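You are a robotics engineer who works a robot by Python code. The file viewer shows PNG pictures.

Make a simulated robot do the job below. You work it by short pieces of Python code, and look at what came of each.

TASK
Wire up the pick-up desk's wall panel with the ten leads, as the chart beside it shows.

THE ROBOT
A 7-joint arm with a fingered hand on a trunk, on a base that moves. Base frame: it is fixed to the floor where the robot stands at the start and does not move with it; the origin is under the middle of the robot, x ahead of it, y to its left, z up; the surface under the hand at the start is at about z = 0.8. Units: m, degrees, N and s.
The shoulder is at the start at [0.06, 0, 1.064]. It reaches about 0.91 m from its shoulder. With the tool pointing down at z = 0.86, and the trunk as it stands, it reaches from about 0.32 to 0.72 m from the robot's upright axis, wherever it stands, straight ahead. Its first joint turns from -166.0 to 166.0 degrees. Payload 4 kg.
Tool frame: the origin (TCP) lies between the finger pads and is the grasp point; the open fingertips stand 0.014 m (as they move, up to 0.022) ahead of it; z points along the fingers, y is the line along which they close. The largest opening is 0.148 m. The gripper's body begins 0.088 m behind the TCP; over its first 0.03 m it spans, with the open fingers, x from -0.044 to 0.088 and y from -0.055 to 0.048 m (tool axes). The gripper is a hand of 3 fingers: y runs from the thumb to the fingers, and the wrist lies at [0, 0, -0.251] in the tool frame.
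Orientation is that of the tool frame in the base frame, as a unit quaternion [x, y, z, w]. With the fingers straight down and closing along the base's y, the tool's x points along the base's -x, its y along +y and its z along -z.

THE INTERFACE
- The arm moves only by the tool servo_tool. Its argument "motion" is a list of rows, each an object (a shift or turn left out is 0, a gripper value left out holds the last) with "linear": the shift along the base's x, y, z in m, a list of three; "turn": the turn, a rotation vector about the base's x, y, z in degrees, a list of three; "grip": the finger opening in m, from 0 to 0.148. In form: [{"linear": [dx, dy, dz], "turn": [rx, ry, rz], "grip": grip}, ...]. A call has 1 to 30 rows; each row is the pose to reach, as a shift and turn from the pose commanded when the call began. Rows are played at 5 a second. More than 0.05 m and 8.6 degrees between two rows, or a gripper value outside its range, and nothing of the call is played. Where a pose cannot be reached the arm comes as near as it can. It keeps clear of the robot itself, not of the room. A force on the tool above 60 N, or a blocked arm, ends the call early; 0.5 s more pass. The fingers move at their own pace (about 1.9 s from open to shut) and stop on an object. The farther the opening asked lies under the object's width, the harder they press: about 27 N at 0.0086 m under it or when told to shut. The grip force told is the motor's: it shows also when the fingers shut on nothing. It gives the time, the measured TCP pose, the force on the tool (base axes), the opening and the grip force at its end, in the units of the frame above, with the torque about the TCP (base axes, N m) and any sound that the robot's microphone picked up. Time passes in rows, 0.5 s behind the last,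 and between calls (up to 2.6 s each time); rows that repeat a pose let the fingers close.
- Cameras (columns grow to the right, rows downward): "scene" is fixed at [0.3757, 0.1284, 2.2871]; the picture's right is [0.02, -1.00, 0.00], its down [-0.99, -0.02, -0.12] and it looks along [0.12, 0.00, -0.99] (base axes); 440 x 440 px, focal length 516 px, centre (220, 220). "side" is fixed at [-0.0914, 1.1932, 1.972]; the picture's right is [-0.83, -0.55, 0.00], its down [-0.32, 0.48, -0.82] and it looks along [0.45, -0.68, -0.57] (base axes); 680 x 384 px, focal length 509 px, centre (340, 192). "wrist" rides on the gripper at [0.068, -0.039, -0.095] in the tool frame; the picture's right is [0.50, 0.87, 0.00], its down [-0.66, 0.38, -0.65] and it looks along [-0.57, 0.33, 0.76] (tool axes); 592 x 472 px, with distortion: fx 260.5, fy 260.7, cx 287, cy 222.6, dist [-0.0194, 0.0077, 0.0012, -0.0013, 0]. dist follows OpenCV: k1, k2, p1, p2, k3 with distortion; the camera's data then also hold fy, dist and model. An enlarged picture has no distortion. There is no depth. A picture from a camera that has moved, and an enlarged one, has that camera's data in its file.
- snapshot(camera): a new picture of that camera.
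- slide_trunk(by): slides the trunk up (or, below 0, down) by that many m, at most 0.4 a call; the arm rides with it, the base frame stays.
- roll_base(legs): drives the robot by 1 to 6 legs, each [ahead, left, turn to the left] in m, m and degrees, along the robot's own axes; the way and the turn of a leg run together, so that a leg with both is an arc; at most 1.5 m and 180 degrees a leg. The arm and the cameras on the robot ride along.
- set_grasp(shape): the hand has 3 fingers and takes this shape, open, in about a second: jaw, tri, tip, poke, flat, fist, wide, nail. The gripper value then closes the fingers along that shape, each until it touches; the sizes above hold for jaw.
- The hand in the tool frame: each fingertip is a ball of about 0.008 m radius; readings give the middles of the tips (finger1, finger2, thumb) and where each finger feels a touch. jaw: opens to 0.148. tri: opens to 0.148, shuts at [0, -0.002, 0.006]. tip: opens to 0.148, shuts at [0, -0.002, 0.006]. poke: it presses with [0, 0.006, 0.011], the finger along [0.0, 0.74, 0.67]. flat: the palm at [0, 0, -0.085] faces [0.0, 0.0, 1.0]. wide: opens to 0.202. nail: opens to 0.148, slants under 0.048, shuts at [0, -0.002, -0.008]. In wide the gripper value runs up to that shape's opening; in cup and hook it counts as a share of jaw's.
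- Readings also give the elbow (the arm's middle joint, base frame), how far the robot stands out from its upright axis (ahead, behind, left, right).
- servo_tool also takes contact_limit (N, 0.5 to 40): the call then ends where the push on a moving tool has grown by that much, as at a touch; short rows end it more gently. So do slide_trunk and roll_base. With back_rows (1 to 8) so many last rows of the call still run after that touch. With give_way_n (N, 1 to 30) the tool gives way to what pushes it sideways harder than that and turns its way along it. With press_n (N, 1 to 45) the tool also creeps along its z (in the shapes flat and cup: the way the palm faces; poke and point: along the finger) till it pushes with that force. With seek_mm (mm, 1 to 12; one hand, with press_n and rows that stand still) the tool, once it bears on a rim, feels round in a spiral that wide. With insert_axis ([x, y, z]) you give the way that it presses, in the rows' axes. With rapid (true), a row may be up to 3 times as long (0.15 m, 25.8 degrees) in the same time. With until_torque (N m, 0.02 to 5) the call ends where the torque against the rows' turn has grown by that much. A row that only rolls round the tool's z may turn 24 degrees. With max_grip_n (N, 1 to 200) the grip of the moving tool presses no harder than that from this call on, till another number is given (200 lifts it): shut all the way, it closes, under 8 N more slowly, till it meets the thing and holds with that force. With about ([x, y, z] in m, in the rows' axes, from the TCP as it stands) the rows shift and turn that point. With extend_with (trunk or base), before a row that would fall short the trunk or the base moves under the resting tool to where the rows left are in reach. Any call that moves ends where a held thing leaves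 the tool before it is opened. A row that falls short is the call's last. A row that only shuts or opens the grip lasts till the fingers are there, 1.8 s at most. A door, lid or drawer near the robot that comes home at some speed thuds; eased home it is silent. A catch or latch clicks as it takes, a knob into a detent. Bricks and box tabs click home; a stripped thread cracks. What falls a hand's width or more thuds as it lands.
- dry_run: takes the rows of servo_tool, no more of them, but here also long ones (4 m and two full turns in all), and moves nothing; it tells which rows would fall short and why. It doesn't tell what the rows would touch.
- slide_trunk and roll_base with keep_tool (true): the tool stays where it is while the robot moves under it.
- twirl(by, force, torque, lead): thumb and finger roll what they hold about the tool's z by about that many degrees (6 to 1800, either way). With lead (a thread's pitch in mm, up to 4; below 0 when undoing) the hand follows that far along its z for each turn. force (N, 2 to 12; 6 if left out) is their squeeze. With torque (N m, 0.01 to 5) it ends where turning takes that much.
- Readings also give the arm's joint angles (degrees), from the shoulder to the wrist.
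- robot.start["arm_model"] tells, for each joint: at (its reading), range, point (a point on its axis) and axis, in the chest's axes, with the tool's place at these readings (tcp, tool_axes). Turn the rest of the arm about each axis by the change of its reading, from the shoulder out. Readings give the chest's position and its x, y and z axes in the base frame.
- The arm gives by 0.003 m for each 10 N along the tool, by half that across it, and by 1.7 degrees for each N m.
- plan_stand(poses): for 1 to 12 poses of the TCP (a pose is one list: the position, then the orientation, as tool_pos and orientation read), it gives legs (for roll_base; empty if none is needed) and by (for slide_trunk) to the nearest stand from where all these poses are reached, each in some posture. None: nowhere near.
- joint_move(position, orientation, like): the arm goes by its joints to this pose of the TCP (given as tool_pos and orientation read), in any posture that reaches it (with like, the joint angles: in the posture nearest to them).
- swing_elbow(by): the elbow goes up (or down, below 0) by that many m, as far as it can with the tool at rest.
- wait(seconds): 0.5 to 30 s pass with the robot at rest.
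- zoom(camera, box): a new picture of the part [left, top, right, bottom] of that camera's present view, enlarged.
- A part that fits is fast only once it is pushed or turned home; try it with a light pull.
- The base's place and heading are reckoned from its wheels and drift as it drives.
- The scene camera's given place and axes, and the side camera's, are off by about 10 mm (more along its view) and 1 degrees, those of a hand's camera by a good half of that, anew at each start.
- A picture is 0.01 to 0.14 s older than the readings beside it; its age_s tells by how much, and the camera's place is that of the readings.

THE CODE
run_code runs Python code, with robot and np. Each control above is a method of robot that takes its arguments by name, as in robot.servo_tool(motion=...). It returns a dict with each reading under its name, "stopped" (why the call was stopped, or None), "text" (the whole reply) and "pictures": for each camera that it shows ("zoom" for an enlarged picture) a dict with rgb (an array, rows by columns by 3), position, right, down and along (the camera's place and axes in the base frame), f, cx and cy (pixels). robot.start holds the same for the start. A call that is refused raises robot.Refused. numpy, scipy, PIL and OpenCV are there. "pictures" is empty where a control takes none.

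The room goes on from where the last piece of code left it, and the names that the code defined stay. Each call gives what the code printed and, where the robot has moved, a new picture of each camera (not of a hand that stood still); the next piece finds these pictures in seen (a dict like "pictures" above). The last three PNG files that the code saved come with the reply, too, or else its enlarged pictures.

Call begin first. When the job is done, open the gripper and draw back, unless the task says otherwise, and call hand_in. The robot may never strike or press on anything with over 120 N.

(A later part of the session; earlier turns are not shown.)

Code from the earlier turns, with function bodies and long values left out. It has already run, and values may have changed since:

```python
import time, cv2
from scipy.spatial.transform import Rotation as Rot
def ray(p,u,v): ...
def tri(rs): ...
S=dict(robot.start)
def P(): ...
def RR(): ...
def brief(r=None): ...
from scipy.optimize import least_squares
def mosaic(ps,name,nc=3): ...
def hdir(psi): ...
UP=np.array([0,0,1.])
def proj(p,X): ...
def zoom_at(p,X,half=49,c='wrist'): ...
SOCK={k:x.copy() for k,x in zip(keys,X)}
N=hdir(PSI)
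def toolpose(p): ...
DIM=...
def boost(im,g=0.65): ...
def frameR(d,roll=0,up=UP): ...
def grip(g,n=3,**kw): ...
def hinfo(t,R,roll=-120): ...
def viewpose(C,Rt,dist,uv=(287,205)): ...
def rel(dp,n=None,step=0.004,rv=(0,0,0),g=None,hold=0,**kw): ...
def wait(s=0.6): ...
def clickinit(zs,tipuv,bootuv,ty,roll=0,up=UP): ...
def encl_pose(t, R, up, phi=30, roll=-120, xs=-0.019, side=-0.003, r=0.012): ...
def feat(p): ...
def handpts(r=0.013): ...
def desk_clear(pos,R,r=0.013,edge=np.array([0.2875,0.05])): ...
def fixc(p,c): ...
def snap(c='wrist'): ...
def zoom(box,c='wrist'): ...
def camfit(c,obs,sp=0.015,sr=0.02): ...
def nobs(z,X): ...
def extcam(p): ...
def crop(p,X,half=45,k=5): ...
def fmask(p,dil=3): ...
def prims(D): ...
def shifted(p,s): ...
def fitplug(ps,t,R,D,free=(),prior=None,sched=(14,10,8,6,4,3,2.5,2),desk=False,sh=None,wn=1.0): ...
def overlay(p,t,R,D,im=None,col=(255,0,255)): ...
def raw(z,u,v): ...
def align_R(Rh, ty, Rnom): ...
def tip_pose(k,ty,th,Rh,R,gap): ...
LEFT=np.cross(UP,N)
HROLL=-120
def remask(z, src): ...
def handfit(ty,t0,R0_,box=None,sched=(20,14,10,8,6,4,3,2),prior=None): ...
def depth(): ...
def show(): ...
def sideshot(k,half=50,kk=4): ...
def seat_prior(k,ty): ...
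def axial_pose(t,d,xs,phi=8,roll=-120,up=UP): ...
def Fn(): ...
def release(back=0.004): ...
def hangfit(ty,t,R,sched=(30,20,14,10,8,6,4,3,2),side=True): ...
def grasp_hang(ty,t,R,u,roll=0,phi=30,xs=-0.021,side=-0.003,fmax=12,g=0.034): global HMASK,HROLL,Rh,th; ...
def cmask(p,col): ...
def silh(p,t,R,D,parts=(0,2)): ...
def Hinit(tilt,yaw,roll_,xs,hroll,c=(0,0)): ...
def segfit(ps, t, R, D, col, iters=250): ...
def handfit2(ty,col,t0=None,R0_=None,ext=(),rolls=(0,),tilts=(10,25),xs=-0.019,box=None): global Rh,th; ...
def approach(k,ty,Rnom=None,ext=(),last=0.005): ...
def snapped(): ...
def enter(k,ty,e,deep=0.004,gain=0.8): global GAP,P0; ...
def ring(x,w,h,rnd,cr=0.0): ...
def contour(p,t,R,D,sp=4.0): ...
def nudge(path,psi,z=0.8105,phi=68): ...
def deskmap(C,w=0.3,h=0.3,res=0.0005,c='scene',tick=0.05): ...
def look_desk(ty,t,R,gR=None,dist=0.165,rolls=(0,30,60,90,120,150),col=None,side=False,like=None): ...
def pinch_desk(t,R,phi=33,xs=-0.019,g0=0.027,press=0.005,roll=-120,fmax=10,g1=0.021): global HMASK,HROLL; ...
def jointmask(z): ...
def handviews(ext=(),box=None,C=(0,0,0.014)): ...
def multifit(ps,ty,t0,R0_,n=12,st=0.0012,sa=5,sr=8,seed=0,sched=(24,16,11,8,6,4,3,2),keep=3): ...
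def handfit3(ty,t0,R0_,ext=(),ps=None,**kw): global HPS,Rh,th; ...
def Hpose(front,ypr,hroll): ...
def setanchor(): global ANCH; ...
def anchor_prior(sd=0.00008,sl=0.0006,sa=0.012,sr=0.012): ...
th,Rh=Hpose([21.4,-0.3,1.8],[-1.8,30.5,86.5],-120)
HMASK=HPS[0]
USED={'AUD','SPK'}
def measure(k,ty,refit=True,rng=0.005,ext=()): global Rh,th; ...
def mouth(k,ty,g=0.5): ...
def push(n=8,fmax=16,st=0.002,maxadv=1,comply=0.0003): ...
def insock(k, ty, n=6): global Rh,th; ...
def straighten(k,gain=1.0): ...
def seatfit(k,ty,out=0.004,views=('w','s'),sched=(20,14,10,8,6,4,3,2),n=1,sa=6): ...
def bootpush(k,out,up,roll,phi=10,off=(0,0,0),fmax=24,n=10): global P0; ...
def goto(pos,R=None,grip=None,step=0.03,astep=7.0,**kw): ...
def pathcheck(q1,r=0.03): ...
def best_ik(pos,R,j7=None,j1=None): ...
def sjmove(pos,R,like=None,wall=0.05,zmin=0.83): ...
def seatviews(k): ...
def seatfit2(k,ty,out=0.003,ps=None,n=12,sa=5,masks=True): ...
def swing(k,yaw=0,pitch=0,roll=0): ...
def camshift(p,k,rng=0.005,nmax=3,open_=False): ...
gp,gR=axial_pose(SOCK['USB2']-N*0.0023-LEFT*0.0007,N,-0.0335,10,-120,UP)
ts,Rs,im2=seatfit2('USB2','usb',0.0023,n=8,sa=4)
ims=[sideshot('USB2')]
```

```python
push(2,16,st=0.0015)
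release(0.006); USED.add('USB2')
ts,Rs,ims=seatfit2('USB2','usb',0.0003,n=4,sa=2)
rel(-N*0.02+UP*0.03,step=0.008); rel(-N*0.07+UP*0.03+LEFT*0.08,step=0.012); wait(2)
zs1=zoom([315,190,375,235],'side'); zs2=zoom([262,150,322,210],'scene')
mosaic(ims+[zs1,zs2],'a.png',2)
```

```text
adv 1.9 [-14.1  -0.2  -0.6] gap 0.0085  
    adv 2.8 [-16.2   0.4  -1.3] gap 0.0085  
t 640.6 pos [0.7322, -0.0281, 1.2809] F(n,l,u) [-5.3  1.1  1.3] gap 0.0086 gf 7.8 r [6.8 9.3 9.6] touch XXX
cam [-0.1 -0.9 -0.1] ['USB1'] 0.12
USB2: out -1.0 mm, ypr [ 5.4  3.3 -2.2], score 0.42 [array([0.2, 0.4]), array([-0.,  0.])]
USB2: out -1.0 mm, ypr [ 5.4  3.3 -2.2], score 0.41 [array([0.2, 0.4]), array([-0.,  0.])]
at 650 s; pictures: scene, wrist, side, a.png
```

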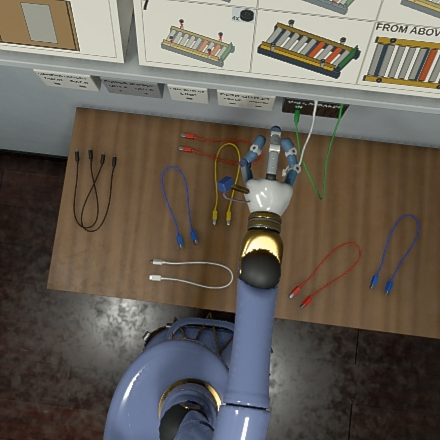

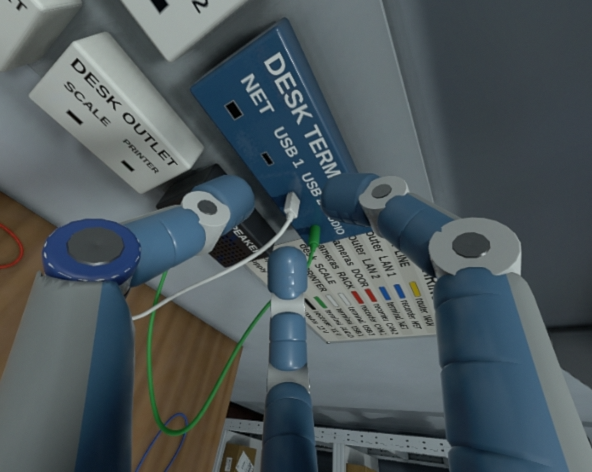

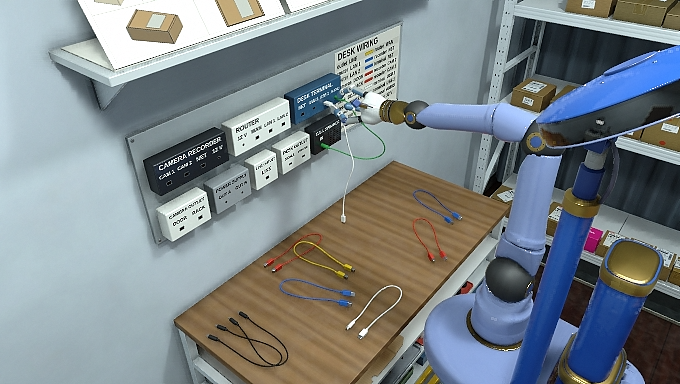

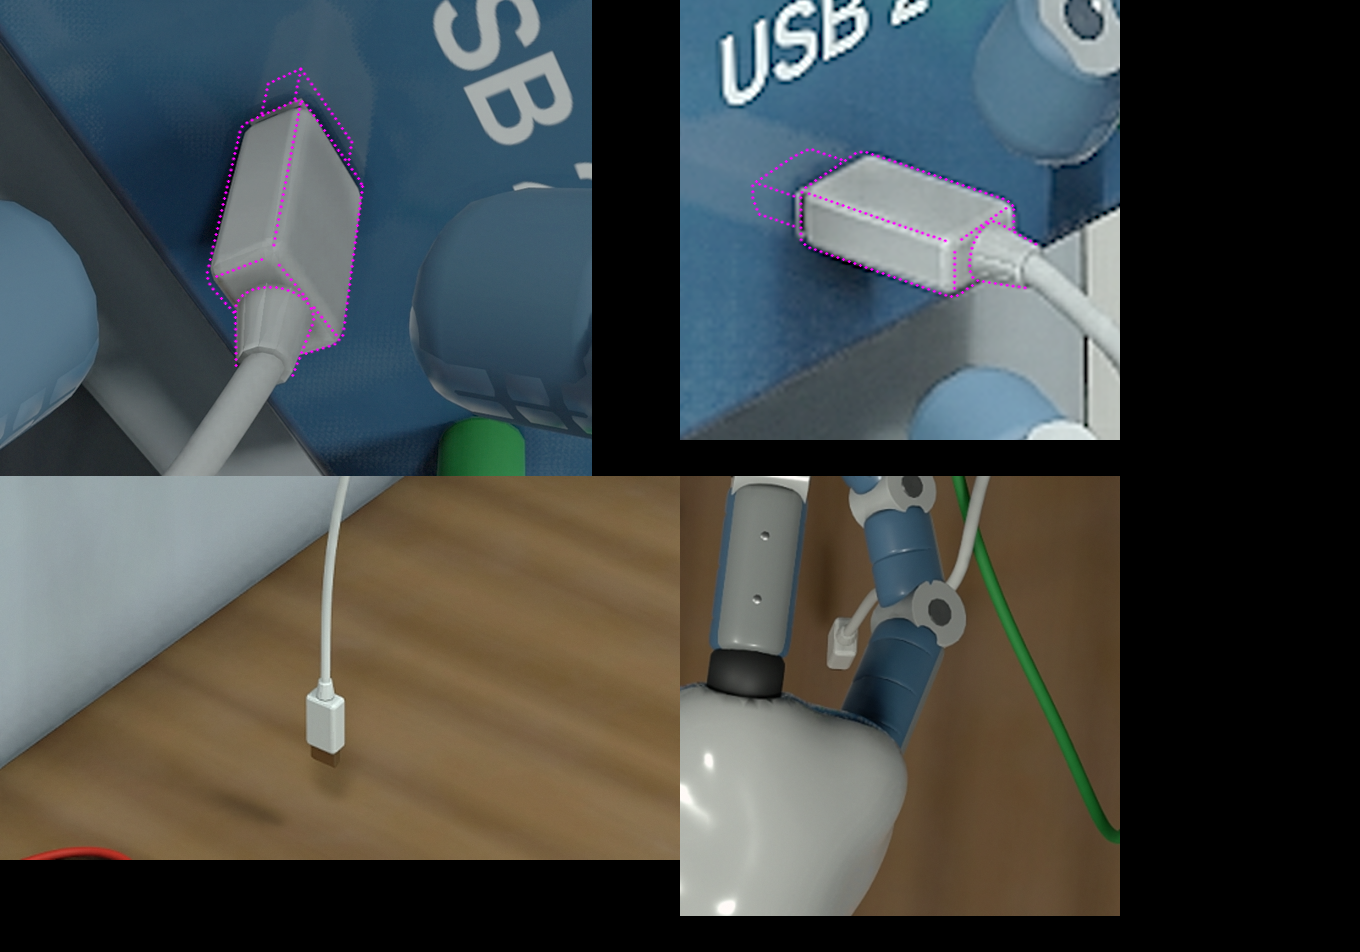

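```python
Cg,e=tri([ray(zs1,325,247),ray(zs2,162,167)]); print(Cg,e)
th0,Rh0=Cg-UP*0.013,frameR(-UP,0,LEFT); print(Rh0[:,1])
u=hdir(100)
gp,gR=encl_pose(th0,Rh0,u,30,-120); print(gp,best_ik(gp,gR))
goto([0.56,0.2,1.25],step=0.02,grip=0.06)
vp=viewpose(Cg,gR,0.17)
sjmove(vp-N*0.07+LEFT*0.08+UP*0.05,gR,wall=0.08)
goto(vp,gR,step=0.015); wait(1); brief()
def hangfit(ty,t,R,rolls=(0,),sched=(24,16,10,8,6,4,3,2),side=True):
    C=t-R[:,0]*0.01
    z=zoom_at(snap(),C,62); z['mask']=fmask(z); ps=[z]
    if side:
        e=crop(zoom_at(snap('side'),C,57,'side'),C,55,4); e['mask']=fmask(e); ps.append(e)
    res=[]
    for ro in rolls:
        t1,R1,D,sco=fitplug(ps,t,R@Rot.from_rotvec([np.radians(ro),0,0]).as_matrix(),DIM[ty],sched=sched,wn=0.5); res.append((sco,t1,R1,[p['SH'].copy() for p in ps]))
    res.sort(key=lambda r:-r[0]); sco,t,R,SH=res[0]
    for p,s_ in zip(ps,SH): p['SH']=s_
    print('hang fit',t,R[:,0].round(3),'wide-face normal heading',[(round(r[0],2),int(np.degrees(np.arctan2(r[2][1,2],r[2][0,2])))) for r in res],[np.round(s_*1000,1) for s_ in SH[1:]])
    return t,R,[overlay(p,t,R,DIM[ty]) for p in ps],ps
th0,Rh0,ims,_=hangfit('usb',th0,Rh0,rolls=(-30,-15,0,15,30)); mosaic(ims,'a.png',2)
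```

```text
[ 0.6891 -0.0076  0.8599] [np.float64(0.00032091042676247317), np.float64(0.0003209104267625746)]
[-0.9944  0.106   0.    ]
[ 0.6883 -0.0029  0.8672] (array([  5.2787,  64.5008,  -0.305 ,  55.5898, -34.9809,  54.0092, -31.0451]), np.float64(2.4798422882783555e-05), np.float64(0.012828716952209206))
jmove [-5.3, 39.4, 0.1, 89.0, -38.1, 52.6, -15.9] (0.134, 0.922) 
t 657.6 pos [0.6596, 0.0276, 0.9011] F [0.1, -0.5, -0.5] T [0.0, 0.0, -0.01] gap 0.0609 gf 0.0 stop None J [2.8, 54.7, -0.2, 69.4, -37.1, 52.2, -25.7]
hang fit [ 0.6899 -0.0084  0.8474] [-0.005  0.01  -1.   ] wide-face normal heading [(0.58, 86), (0.58, 86), (0.58, 86), (0.57, 86), (0.4, 141)] [array([0.4, 0.1])]
at 658 s; pictures: scene, wrist, side, a.png
```

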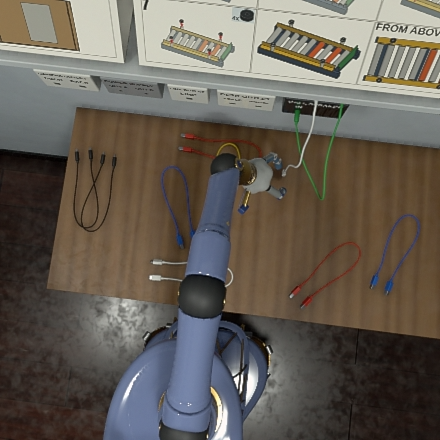

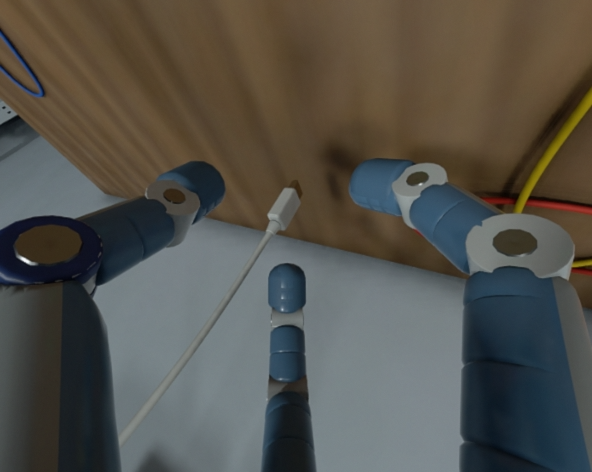

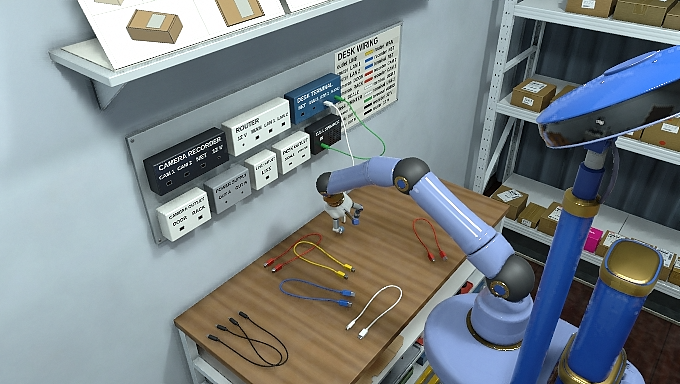

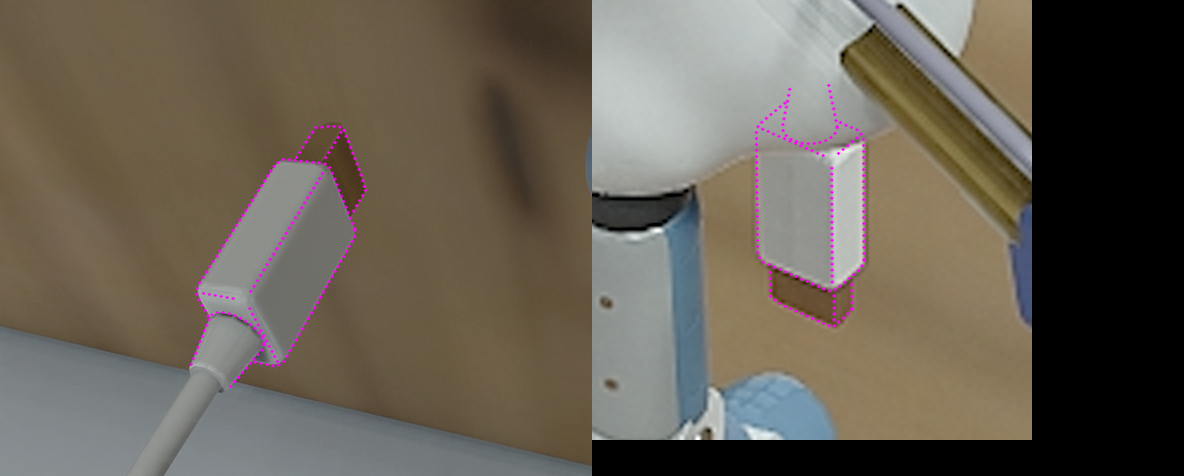

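```python
def grasp_hang(ty,t,R,u,roll=0,phi=30,xs=-0.0225,side=-0.005,fmax=12,g=0.036):
    global th,Rh,HMASK,HROLL
    gp,gR=encl_pose(t,R,u,phi,roll,xs=xs,side=side); u=np.array(u,float)
    goto(gp+u*0.028,gR,step=0.008,grip=g,max_grip_n=200); wait(0.5); goto(gp,gR,step=0.004,contact_limit=4); wait(1.0); 
    if np.linalg.norm(P()-gp)>0.0015 and not S['stopped']: goto(gp,gR); wait(0.5)
    im0=boost(zoom([207,160,367,288])['rgb'])
    grip(0.024,2); grip(0,6,max_grip_n=fmax); wait(1.0); show()
    tp,Rt=toolpose(snap()); th,Rh=Rt.T@(t-tp),Rt.T@R; HMASK=None; HROLL=roll
    print('nominal',hinfo(th,Rh,roll))
    return [im0]
ims=grasp_hang('usb',th0,Rh0,hdir(88),roll=-120)
rel(UP*0.05+LEFT*0.03-N*0.02,step=0.008); wait(1); show()
ims+=handfit3('usb',*Hinit(15,0,0,-0.019,-120,(0,0)),n=12,sa=7); mosaic(ims,'a.png',2)
```

```text
t 668.0 pos [0.6918, -0.0056, 0.8704] F(n,l,u) [ 0.1  0.1 -0. ] gap 0.0071 gf 10.6 r [12.1 10.3  9.7] touch XXX
nominal front(fwd,left,up) [20.48  1.58  8.13] yaw,tilt,roll [ 0.1 30.   1.4]
t 671.0 pos [0.6754, 0.0257, 0.9202] F(n,l,u) [-0.2  0.1  0. ] gap 0.006 gf 11.0 r [12.1 10.3  8.5] touch XXX
    front(fwd,left,up) [ 3.48  6.15 10.  ] yaw,tilt,roll [-20.9  -2.2  21.3] 0.37 []
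    front(fwd,left,up) [6.42 7.8  5.29] yaw,tilt,roll [-4.5 -0.7 21.4] 0.37 []
    front(fwd,left,up) [ 50.45 -19.63  -1.19] yaw,tilt,roll [  8.   34.  -41.4] 0.35 []
at 671 s; pictures: scene, wrist, side, a.png
```

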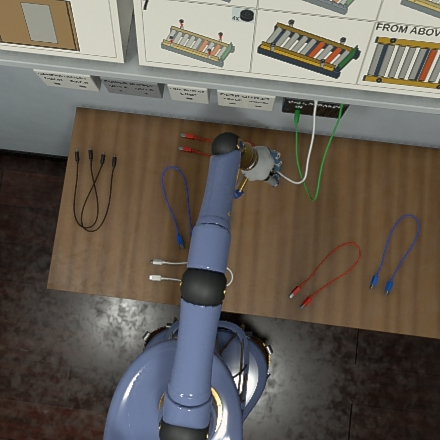

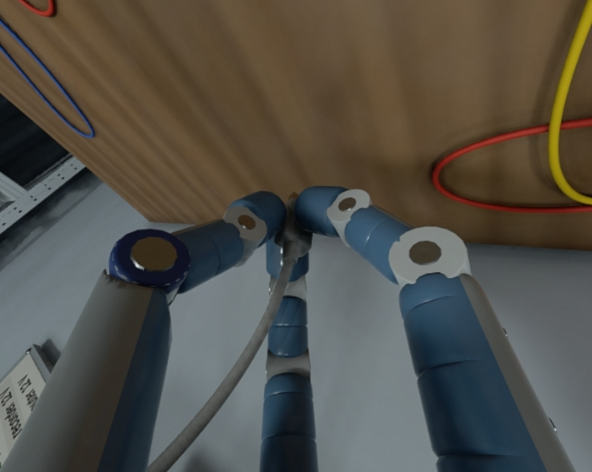

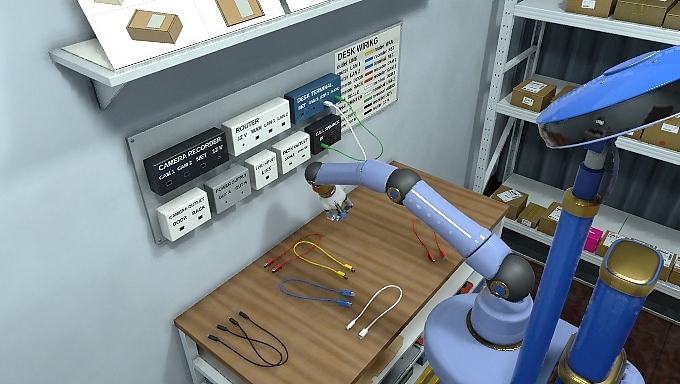

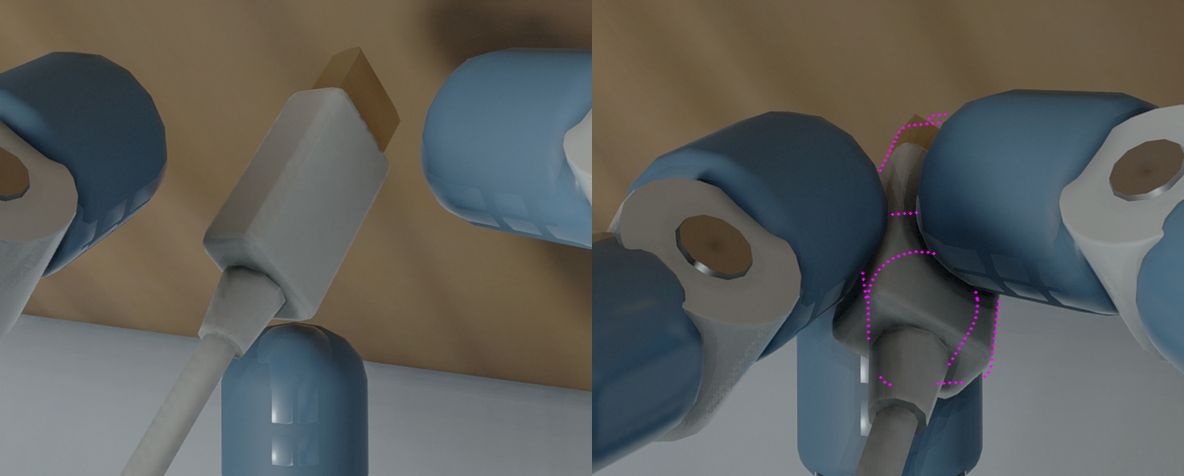

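```python
def grasp_prior(xs=-0.018,sx=0.002,sl=0.001):
    c=np.array([0,0,0.005])
    def pr(t,R):
        q=R.T@(c-t); return np.array([(q[0]-xs)/sx,q[1]/sl,q[2]/sl])*2
    return pr
def multifit(ps,ty,t0,R0_,n=12,st=0.0012,sa=5,sr=8,seed=0,sched=(24,16,11,8,6,4,3,2),rolls=(0,),prior=None):
    rg=np.random.default_rng(seed); res=[]; cen=np.array([-0.014,0,0])
    for ro in rolls:
      for i in range(n):
        R=R0_@Rot.from_rotvec([np.radians(ro),0,0]).as_matrix()@Rot.from_rotvec(np.radians(rg.normal(size=3)*[sr,sa,sa])*(i>0)).as_matrix(); t=t0+R0_@cen-R@cen+rg.normal(size=3)*st*(i>0)
        try: t,R,D,sco=fitplug(ps,t,R,DIM[ty],sched=sched,prior=prior)
        except Exception as ex: continue
        res.append((sco,t,R,[p['SH'].copy() for p in ps]))
    res.sort(key=lambda r:-r[0]); sco,t,R,SH=res[0]
    for p,s_ in zip(ps,SH): p['SH']=s_
    return t,R,res
Rn=axial_pose(SOCK['SCALE'],N,0,15,-120,UP)[1]
goto(SOCK['SCALE']-N*0.13-UP*0.03,Rn,step=0.01,astep=4); wait(1.5); brief()
ims=handfit3('usb',*Hinit(12,0,0,-0.017,-120,(0,0)),ext=('side','scene'),n=3,sa=5,rolls=(-50,-25,0,25,50),prior=grasp_prior()); mosaic(ims,'a.png',3)
```

```text
t 680.0 pos [0.6612, 0.1522, 1.1042] F [0.1, -1.5, -0.5] T [-0.01, 0.01, 0.01] gap 0.0062 gf 8.4 stop None J [57.0, 36.1, 64.8, 124.8, 16.5, -42.1, 17.1]
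    front(fwd,left,up) [18.29 -0.27  7.48] yaw,tilt,roll [-0.4 29.8 22.2] 0.24 [array([-0.6, -0.9]), array([1.5, 1.9])]
    front(fwd,left,up) [19.74 -2.54  2.26] yaw,tilt,roll [ -7.8   9.3 -34.5] 0.21 [array([-0.3,  0.4]), array([1.4, 0.5])]
    front(fwd,left,up) [20.28 -3.5   2.04] yaw,tilt,roll [-13.2  11.2 -30.7] 0.21 [array([ 0.4, -0.3]), array([0.1, 0.5])]
at 680 s; pictures: scene, wrist, side, a.png
```

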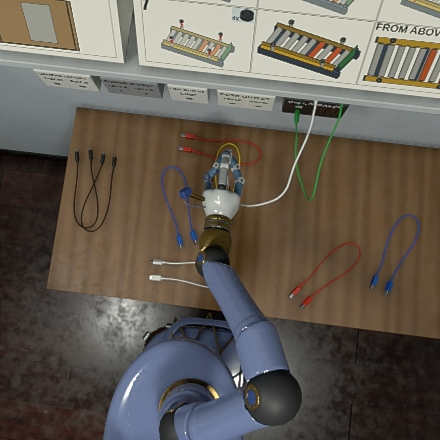

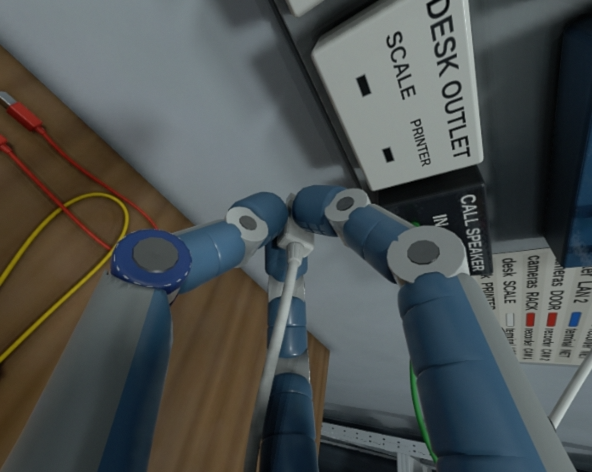

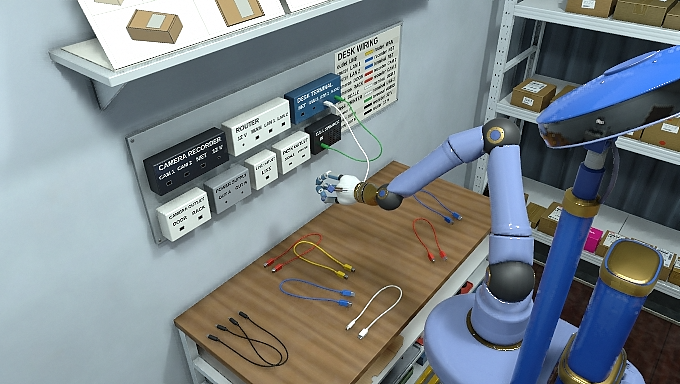

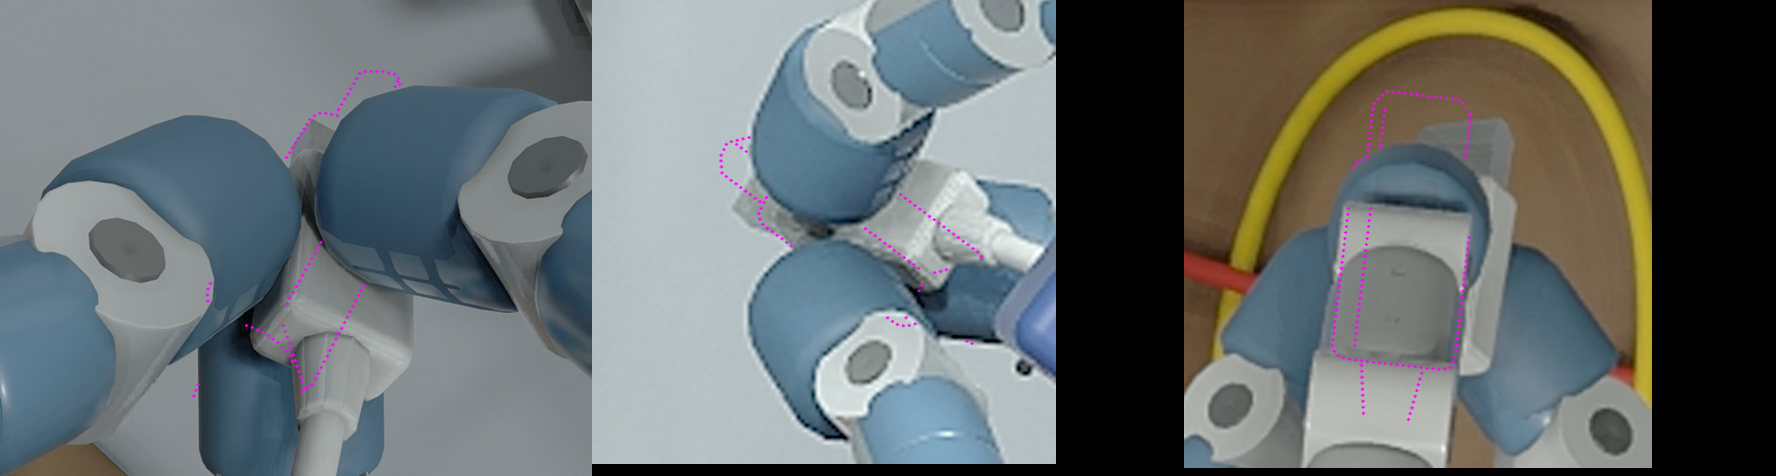

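```python
import inspect
ims=handfit3('usb',*Hpose([20,-3,2],[-9,9,-33],-120),ps=HPS,prior=grasp_prior(),n=8,sa=4)
mosaic(ims,'m.png',3)
```

```text
    front(fwd,left,up) [20.78 -4.18  2.27] yaw,tilt,roll [ -7.7   9.5 -32. ] 0.26 [array([ 0.1, -0.3]), array([-2.,  0.])]
    front(fwd,left,up) [20.58 -3.69  2.17] yaw,tilt,roll [ -8.    9.7 -30.5] 0.26 [array([ 0., -0.]), array([-0.8,  0.2])]
    front(fwd,left,up) [20.59 -3.55  2.05] yaw,tilt,roll [ -8.    9.6 -31. ] 0.26 [array([-0.1,  0.1]), array([-0.9,  0.3])]
at 680 s; pictures: m.png
```

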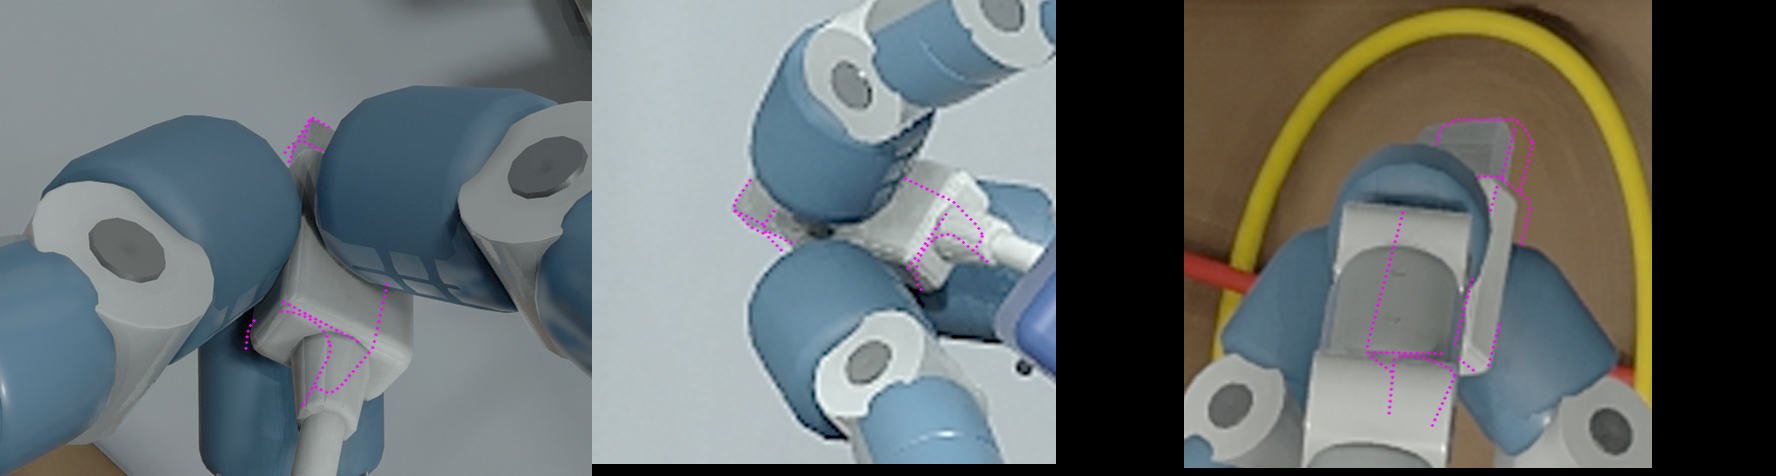

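```python
ims=[boost(p['rgb']) for p in HPS]
print([i.shape for i in ims])
mosaic([cv2.resize(ims[0],None,fx=2,fy=2,interpolation=cv2.INTER_CUBIC)],'m.png',1)
mosaic([cv2.resize(i,None,fx=1.8,fy=1.8,interpolation=cv2.INTER_CUBIC) for i in ims[1:]],'m2.png',2)
```

```text
[(476, 592, 3), (464, 464, 3), (468, 468, 3)]
at 680 s; pictures: m.png, m2.png
```

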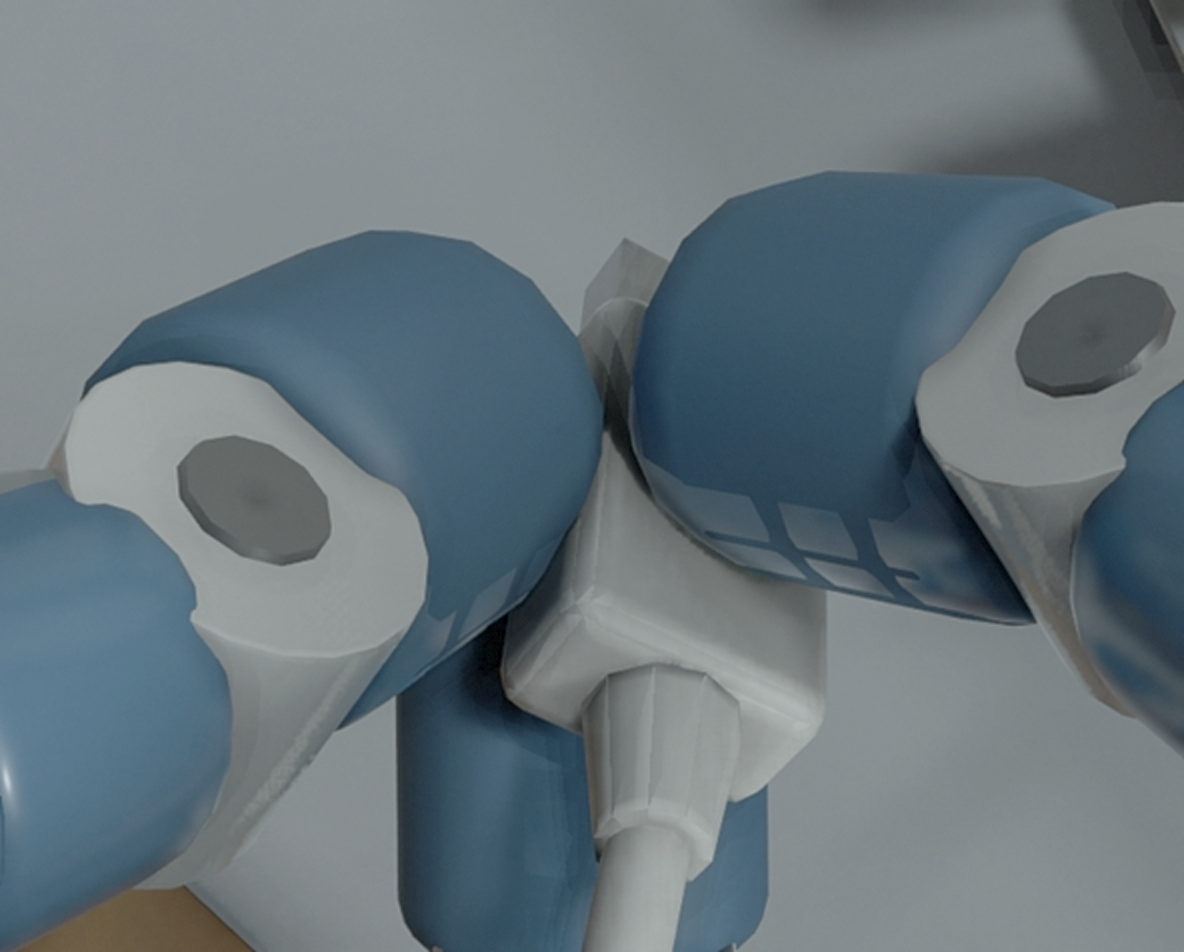

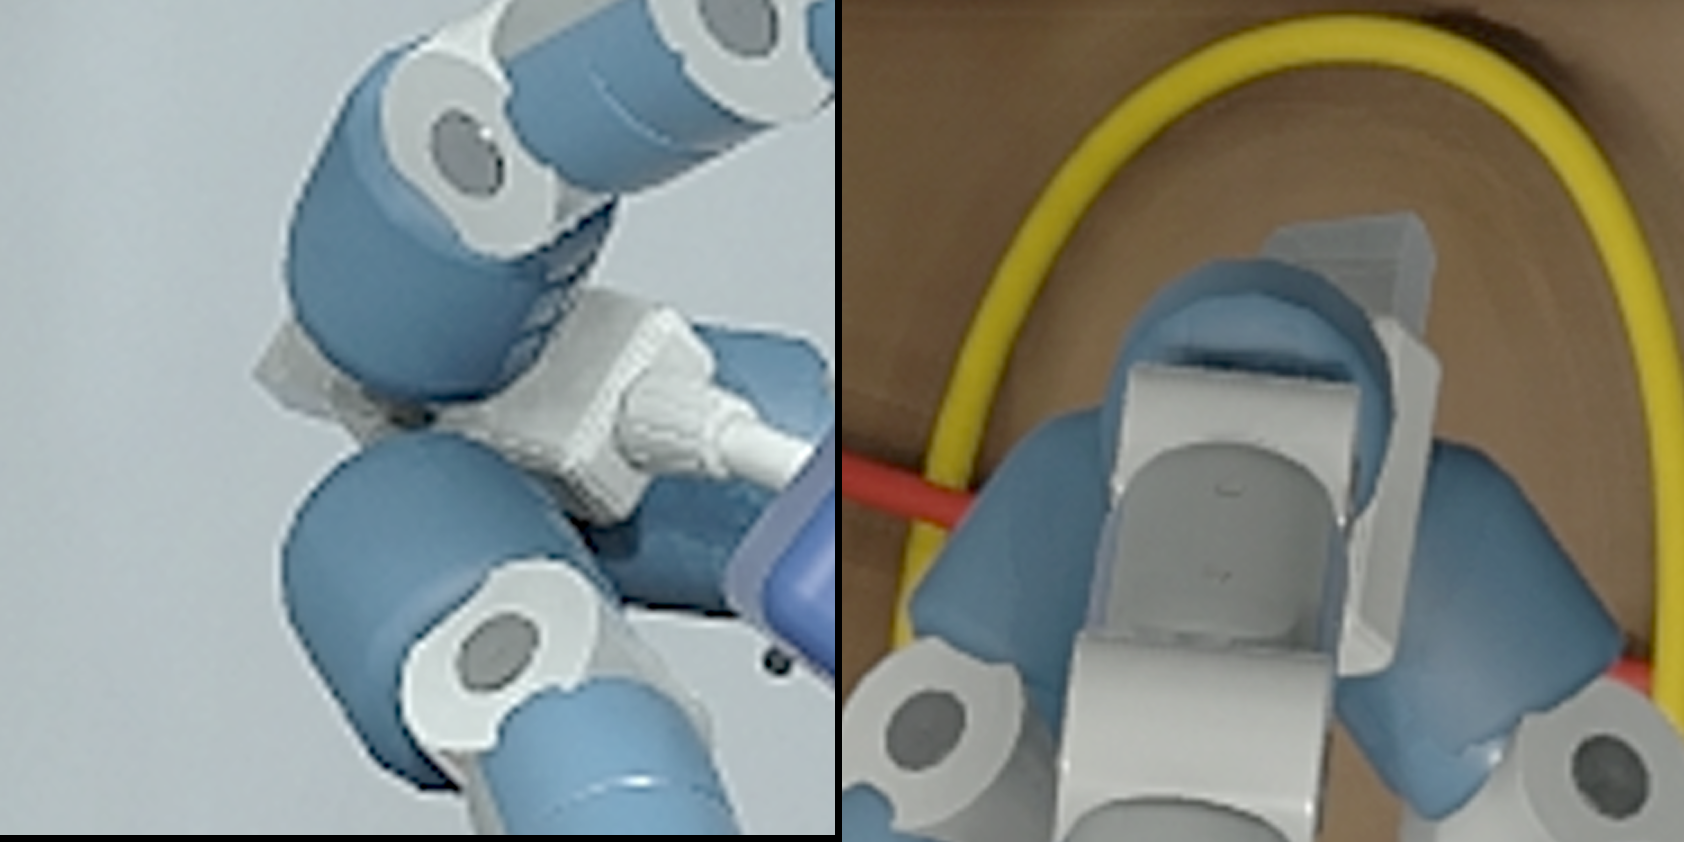

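```python
def mpt(ty,name):
    D=DIM[ty]; s={'A':(1,1),'B':(-1,1),'C':(1,-1),'D':(-1,-1),'O':(0,0)}[name[1]]
    if name[0]=='r': return np.array([-D['L']+0.0003,s[0]*(D['W']/2-0.0003),s[1]*(D['H']/2-0.0003)])
    if name[0]=='f': return np.array([-0.0003,s[0]*(D['W']/2-0.0003),s[1]*(D['H']/2-0.0003)])
    if name[0]=='n': return np.array([D['nl'],s[0]*D['nw']/2,s[1]*D['nh']/2])
    if name[0]=='b': return np.array([-D['L']-D['bl'],0,0])
def pnp(ps,clicks,ty,t,R):
    def un(x): return t+x[:3],R@Rot.from_rotvec(x[3:6]).as_matrix()
    def f(x):
        tn,Rn=un(x); return np.concatenate([proj(ps[i],tn+Rn@mpt(ty,nm))[0,:2]-uv for i,nm,uv in clicks])
    s=least_squares(f,np.zeros(6),x_scale=[1e-3]*3+[0.05]*3,loss='soft_l1',f_scale=3); print('pnp res',np.round(s.fun,0)); return un(s.x)
A_=np.array
cl=[(0,'rA',A_([578,604])/2),(0,'rB',A_([828,712])/2),(0,'rC',A_([502,690])/2),(0,'rD',A_([750,800])/2),(0,'nA',A_([626,238])/2),
(1,'rA',A_([565,465])/1.8),(1,'rB',A_([672,303])/1.8),(1,'rC',A_([612,530])/1.8),(1,'nA',A_([252,375])/1.8),(2,'nB',A_([1412-842,212])/1.8),(2,'rD',A_([1392-842,668])/1.8)]
t_,R_=pnp(HPS,cl,'usb',th,Rh); print(hinfo(t_,R_,-120))
ims0=[overlay(dict(p,SH=np.zeros(2)),t_,R_,DIM['usb']) for p in HPS]
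ims=handfit3('usb',t_,R_,ps=HPS,n=4,sa=2,sr=3,st=0.0004,sched=(10,8,6,4,3,2))
mosaic(ims0+ims,'m.png',3)
```

```text
pnp res [-0. -8.  4. -2. -4.  4. -3.  5. -2. -4.  1. -0. -2. -2.  9. -1. -1. -2.  4. -2. -1.  3.]
front(fwd,left,up) [20.07 -4.76  2.81] yaw,tilt,roll [ -3.6   3.  -30.7]
    front(fwd,left,up) [20.14 -4.53  3.02] yaw,tilt,roll [ -1.3   5.1 -30.9] 0.42 [array([ 0.4, -0.2]), array([0.4, 0.1])]
    front(fwd,left,up) [20.2  -4.55  3.04] yaw,tilt,roll [ -1.2   5.2 -31.1] 0.41 [array([ 0.4, -0.3]), array([0.4, 0.1])]
    front(fwd,left,up) [20.18 -4.42  3.16] yaw,tilt,roll [ -0.8   5.6 -33.7] 0.38 [array([ 0.2, -0.3]), array([ 0.2, -0. ])]
at 680 s; pictures: m.png
```

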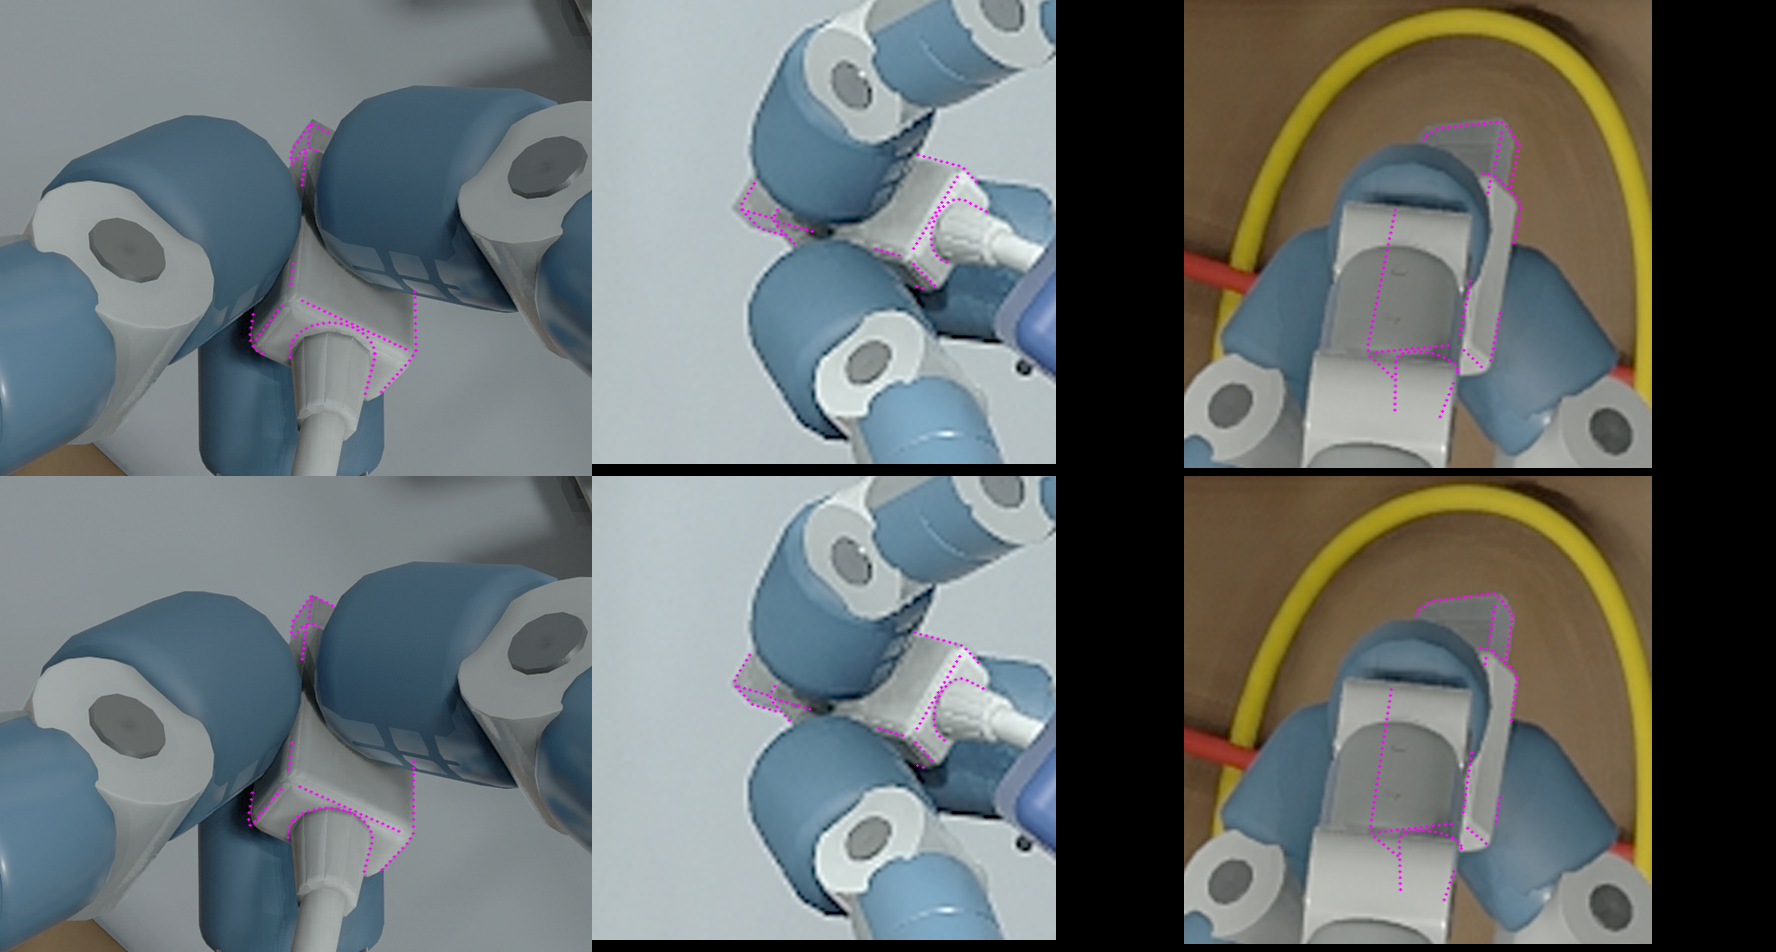

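```python
setanchor(); HMASK=HPS[0]
Ri=align_R(Rh,'usb',RR()); print(np.degrees((Ri*RR().inv()).as_rotvec()))
e,ims=approach('SCALE','usb')
brief(); mosaic(ims,'m.png',2)
```

```text
[ 29.6756 -13.3063  -1.6498]
SCALE: cam [-1.   0.8 -0.1] ['LINE'] 1.19 | err n,l,u [15.85 -1.24 -0.34] | plug ypr [ 1.1 -0.5 -0.5] | fit 0.48 front(fwd,left,up) [20.08 -4.63  3.  ] yaw,tilt,roll [ -0.6   3.8 -31.2] gap 0.0060
SCALE: cam [-1.   1.1  0.5] ['LINE'] 0.52 | err n,l,u [ 4.13 -0.    0.46] | plug ypr [ 0.6 -0.1  0.1] | fit 0.51 front(fwd,left,up) [20.08 -4.63  3.06] yaw,tilt,roll [ -0.5   3.9 -31.2] gap 0.0060
t 687.5 pos [0.757, 0.1484, 1.1351] F [0.1, 0.0, -0.8] T [0.01, -0.03, 0.03] gap 0.006 gf 8.1 stop None J [52.1, 58.4, 70.3, 106.3, 4.8, -44.3, 34.7]
at 687 s; pictures: scene, wrist, side, m.png
```

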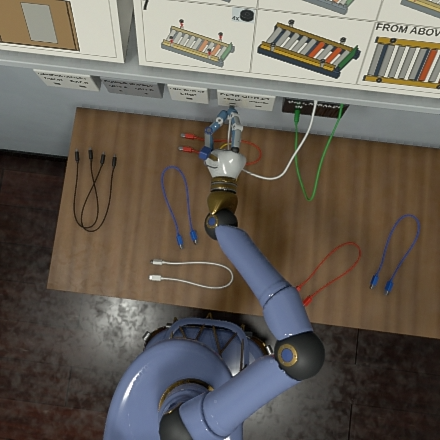

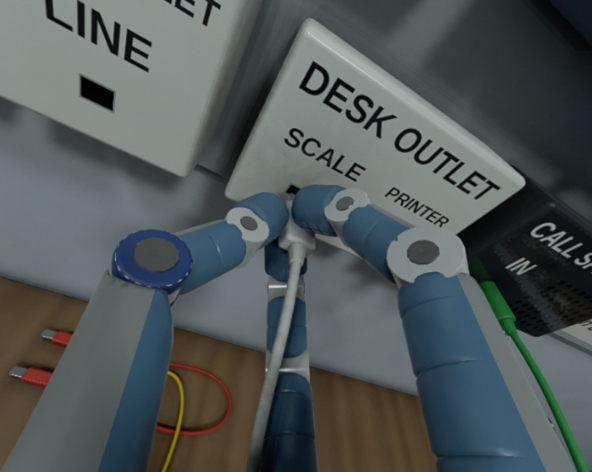

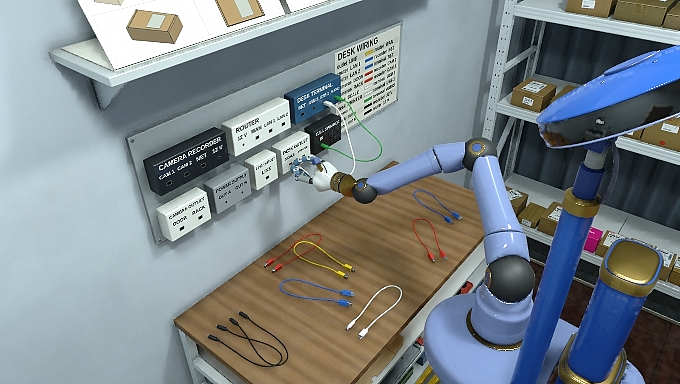

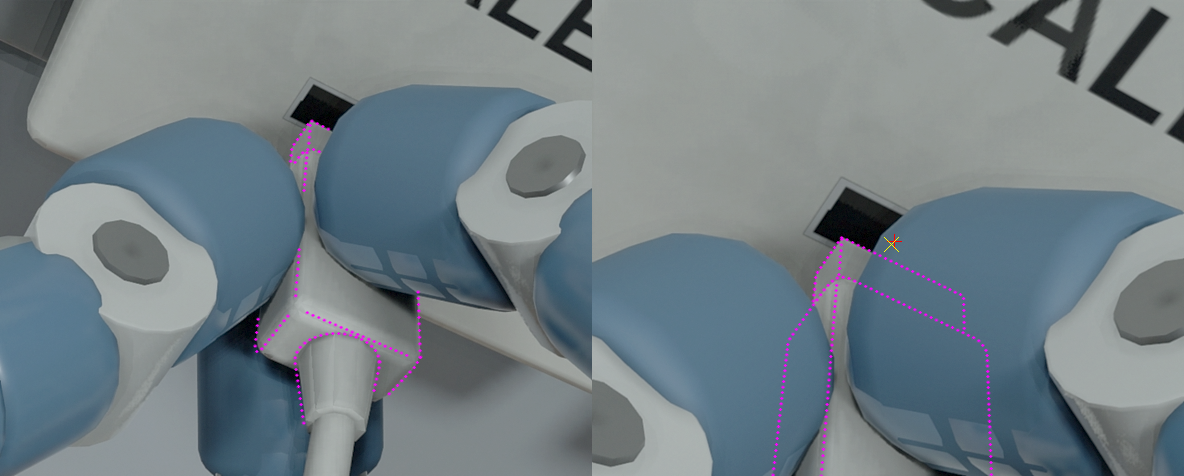

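```python
ok=enter('SCALE','usb',e,deep=0.004)
if ok: got=push(5,fmax=14,maxadv=0.013)
e2,ims=measure('SCALE','usb'); mosaic(ims,'m.png',2)
```

```text
t 690.9 pos [0.7618, 0.149, 1.1345] F(n,l,u) [-2.5  0.1  0.1] gap 0.0055 gf 12.1 r [10.4  9.8  8.4] touch XXX
adv 0.6 
    adv 1.9 [-3.7  0.2  0.1] gap 0.0055  
    adv 3.8 [-6.9  0.7 -0.3] gap 0.0056  
    adv 4.5 [-8.5  0.6  0.3] gap 0.0056  
    adv 5.3 [-11.2  -0.1  -0.4] gap 0.0057  
    adv 8.4 [-9.8  1.  -0.6] gap 0.006  
SCALE: cam [-0.  -0.1 -0.1] [] 0.05 | err n,l,u [-8.77  0.29  0.19] | plug ypr [-0.7  0.5  0.5] | fit 0.46 front(fwd,left,up) [19.36 -5.47  2.89] yaw,tilt,roll [ -1.4   5.1 -30.8] gap 0.0060
at 697 s; pictures: scene, wrist, side, m.png
```

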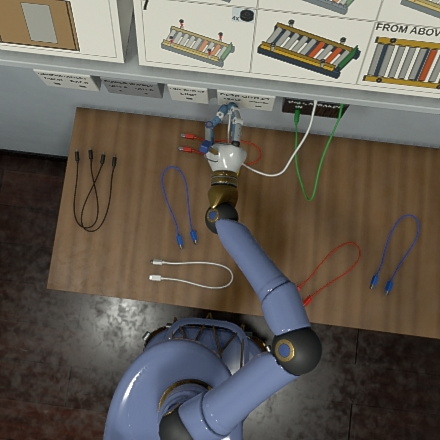

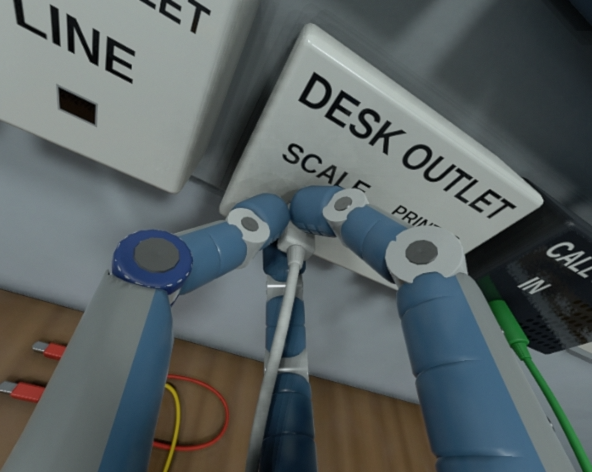

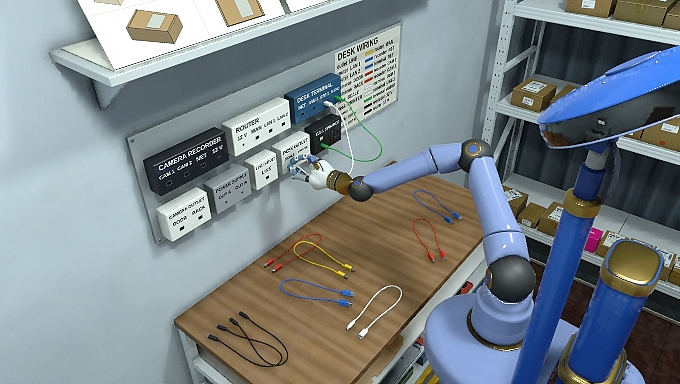

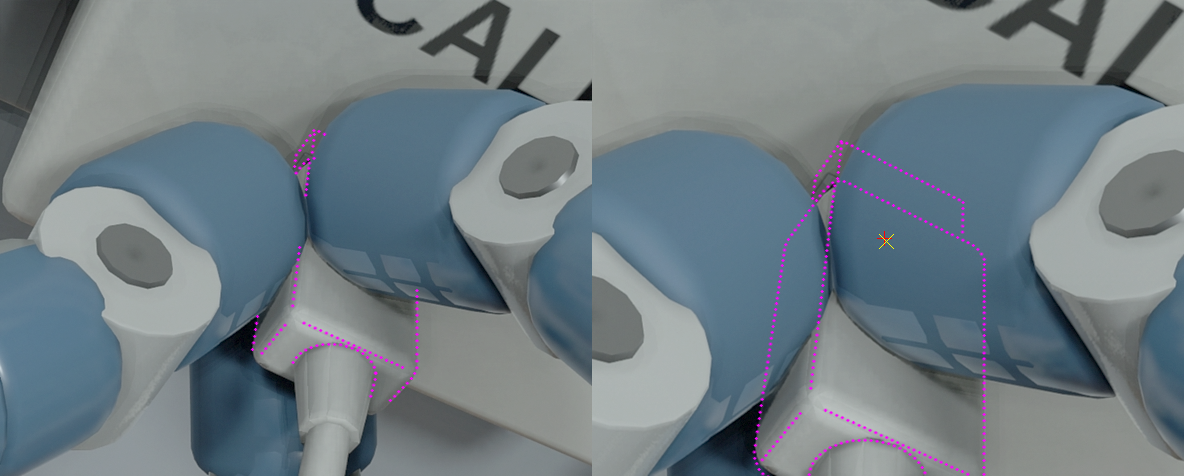

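```python
got=push(3,fmax=16,st=0.0015,maxadv=0.014)
e2,ims=measure('SCALE','usb'); mosaic(ims+[sideshot('SCALE')],'m.png',3)
```

```text
    adv 9.7 [-9.1  0.5  0.3] gap 0.006 SNAP 
    adv 10.2 [-11.8  -0.2   0.3] gap 0.0061  
    adv 11.0 [-13.7   0.   -0.6] gap 0.0062  
SCALE: cam [-0.7  0.2 -0.9] [] 0.07 | err n,l,u [-10.89   0.14   0.65] | plug ypr [-0.9  1.   0.5] | fit 0.40 front(fwd,left,up) [18.72 -6.28  2.98] yaw,tilt,roll [ -1.4   5.5 -30.8] gap 0.0062
at 701 s; pictures: scene, wrist, side, m.png
```

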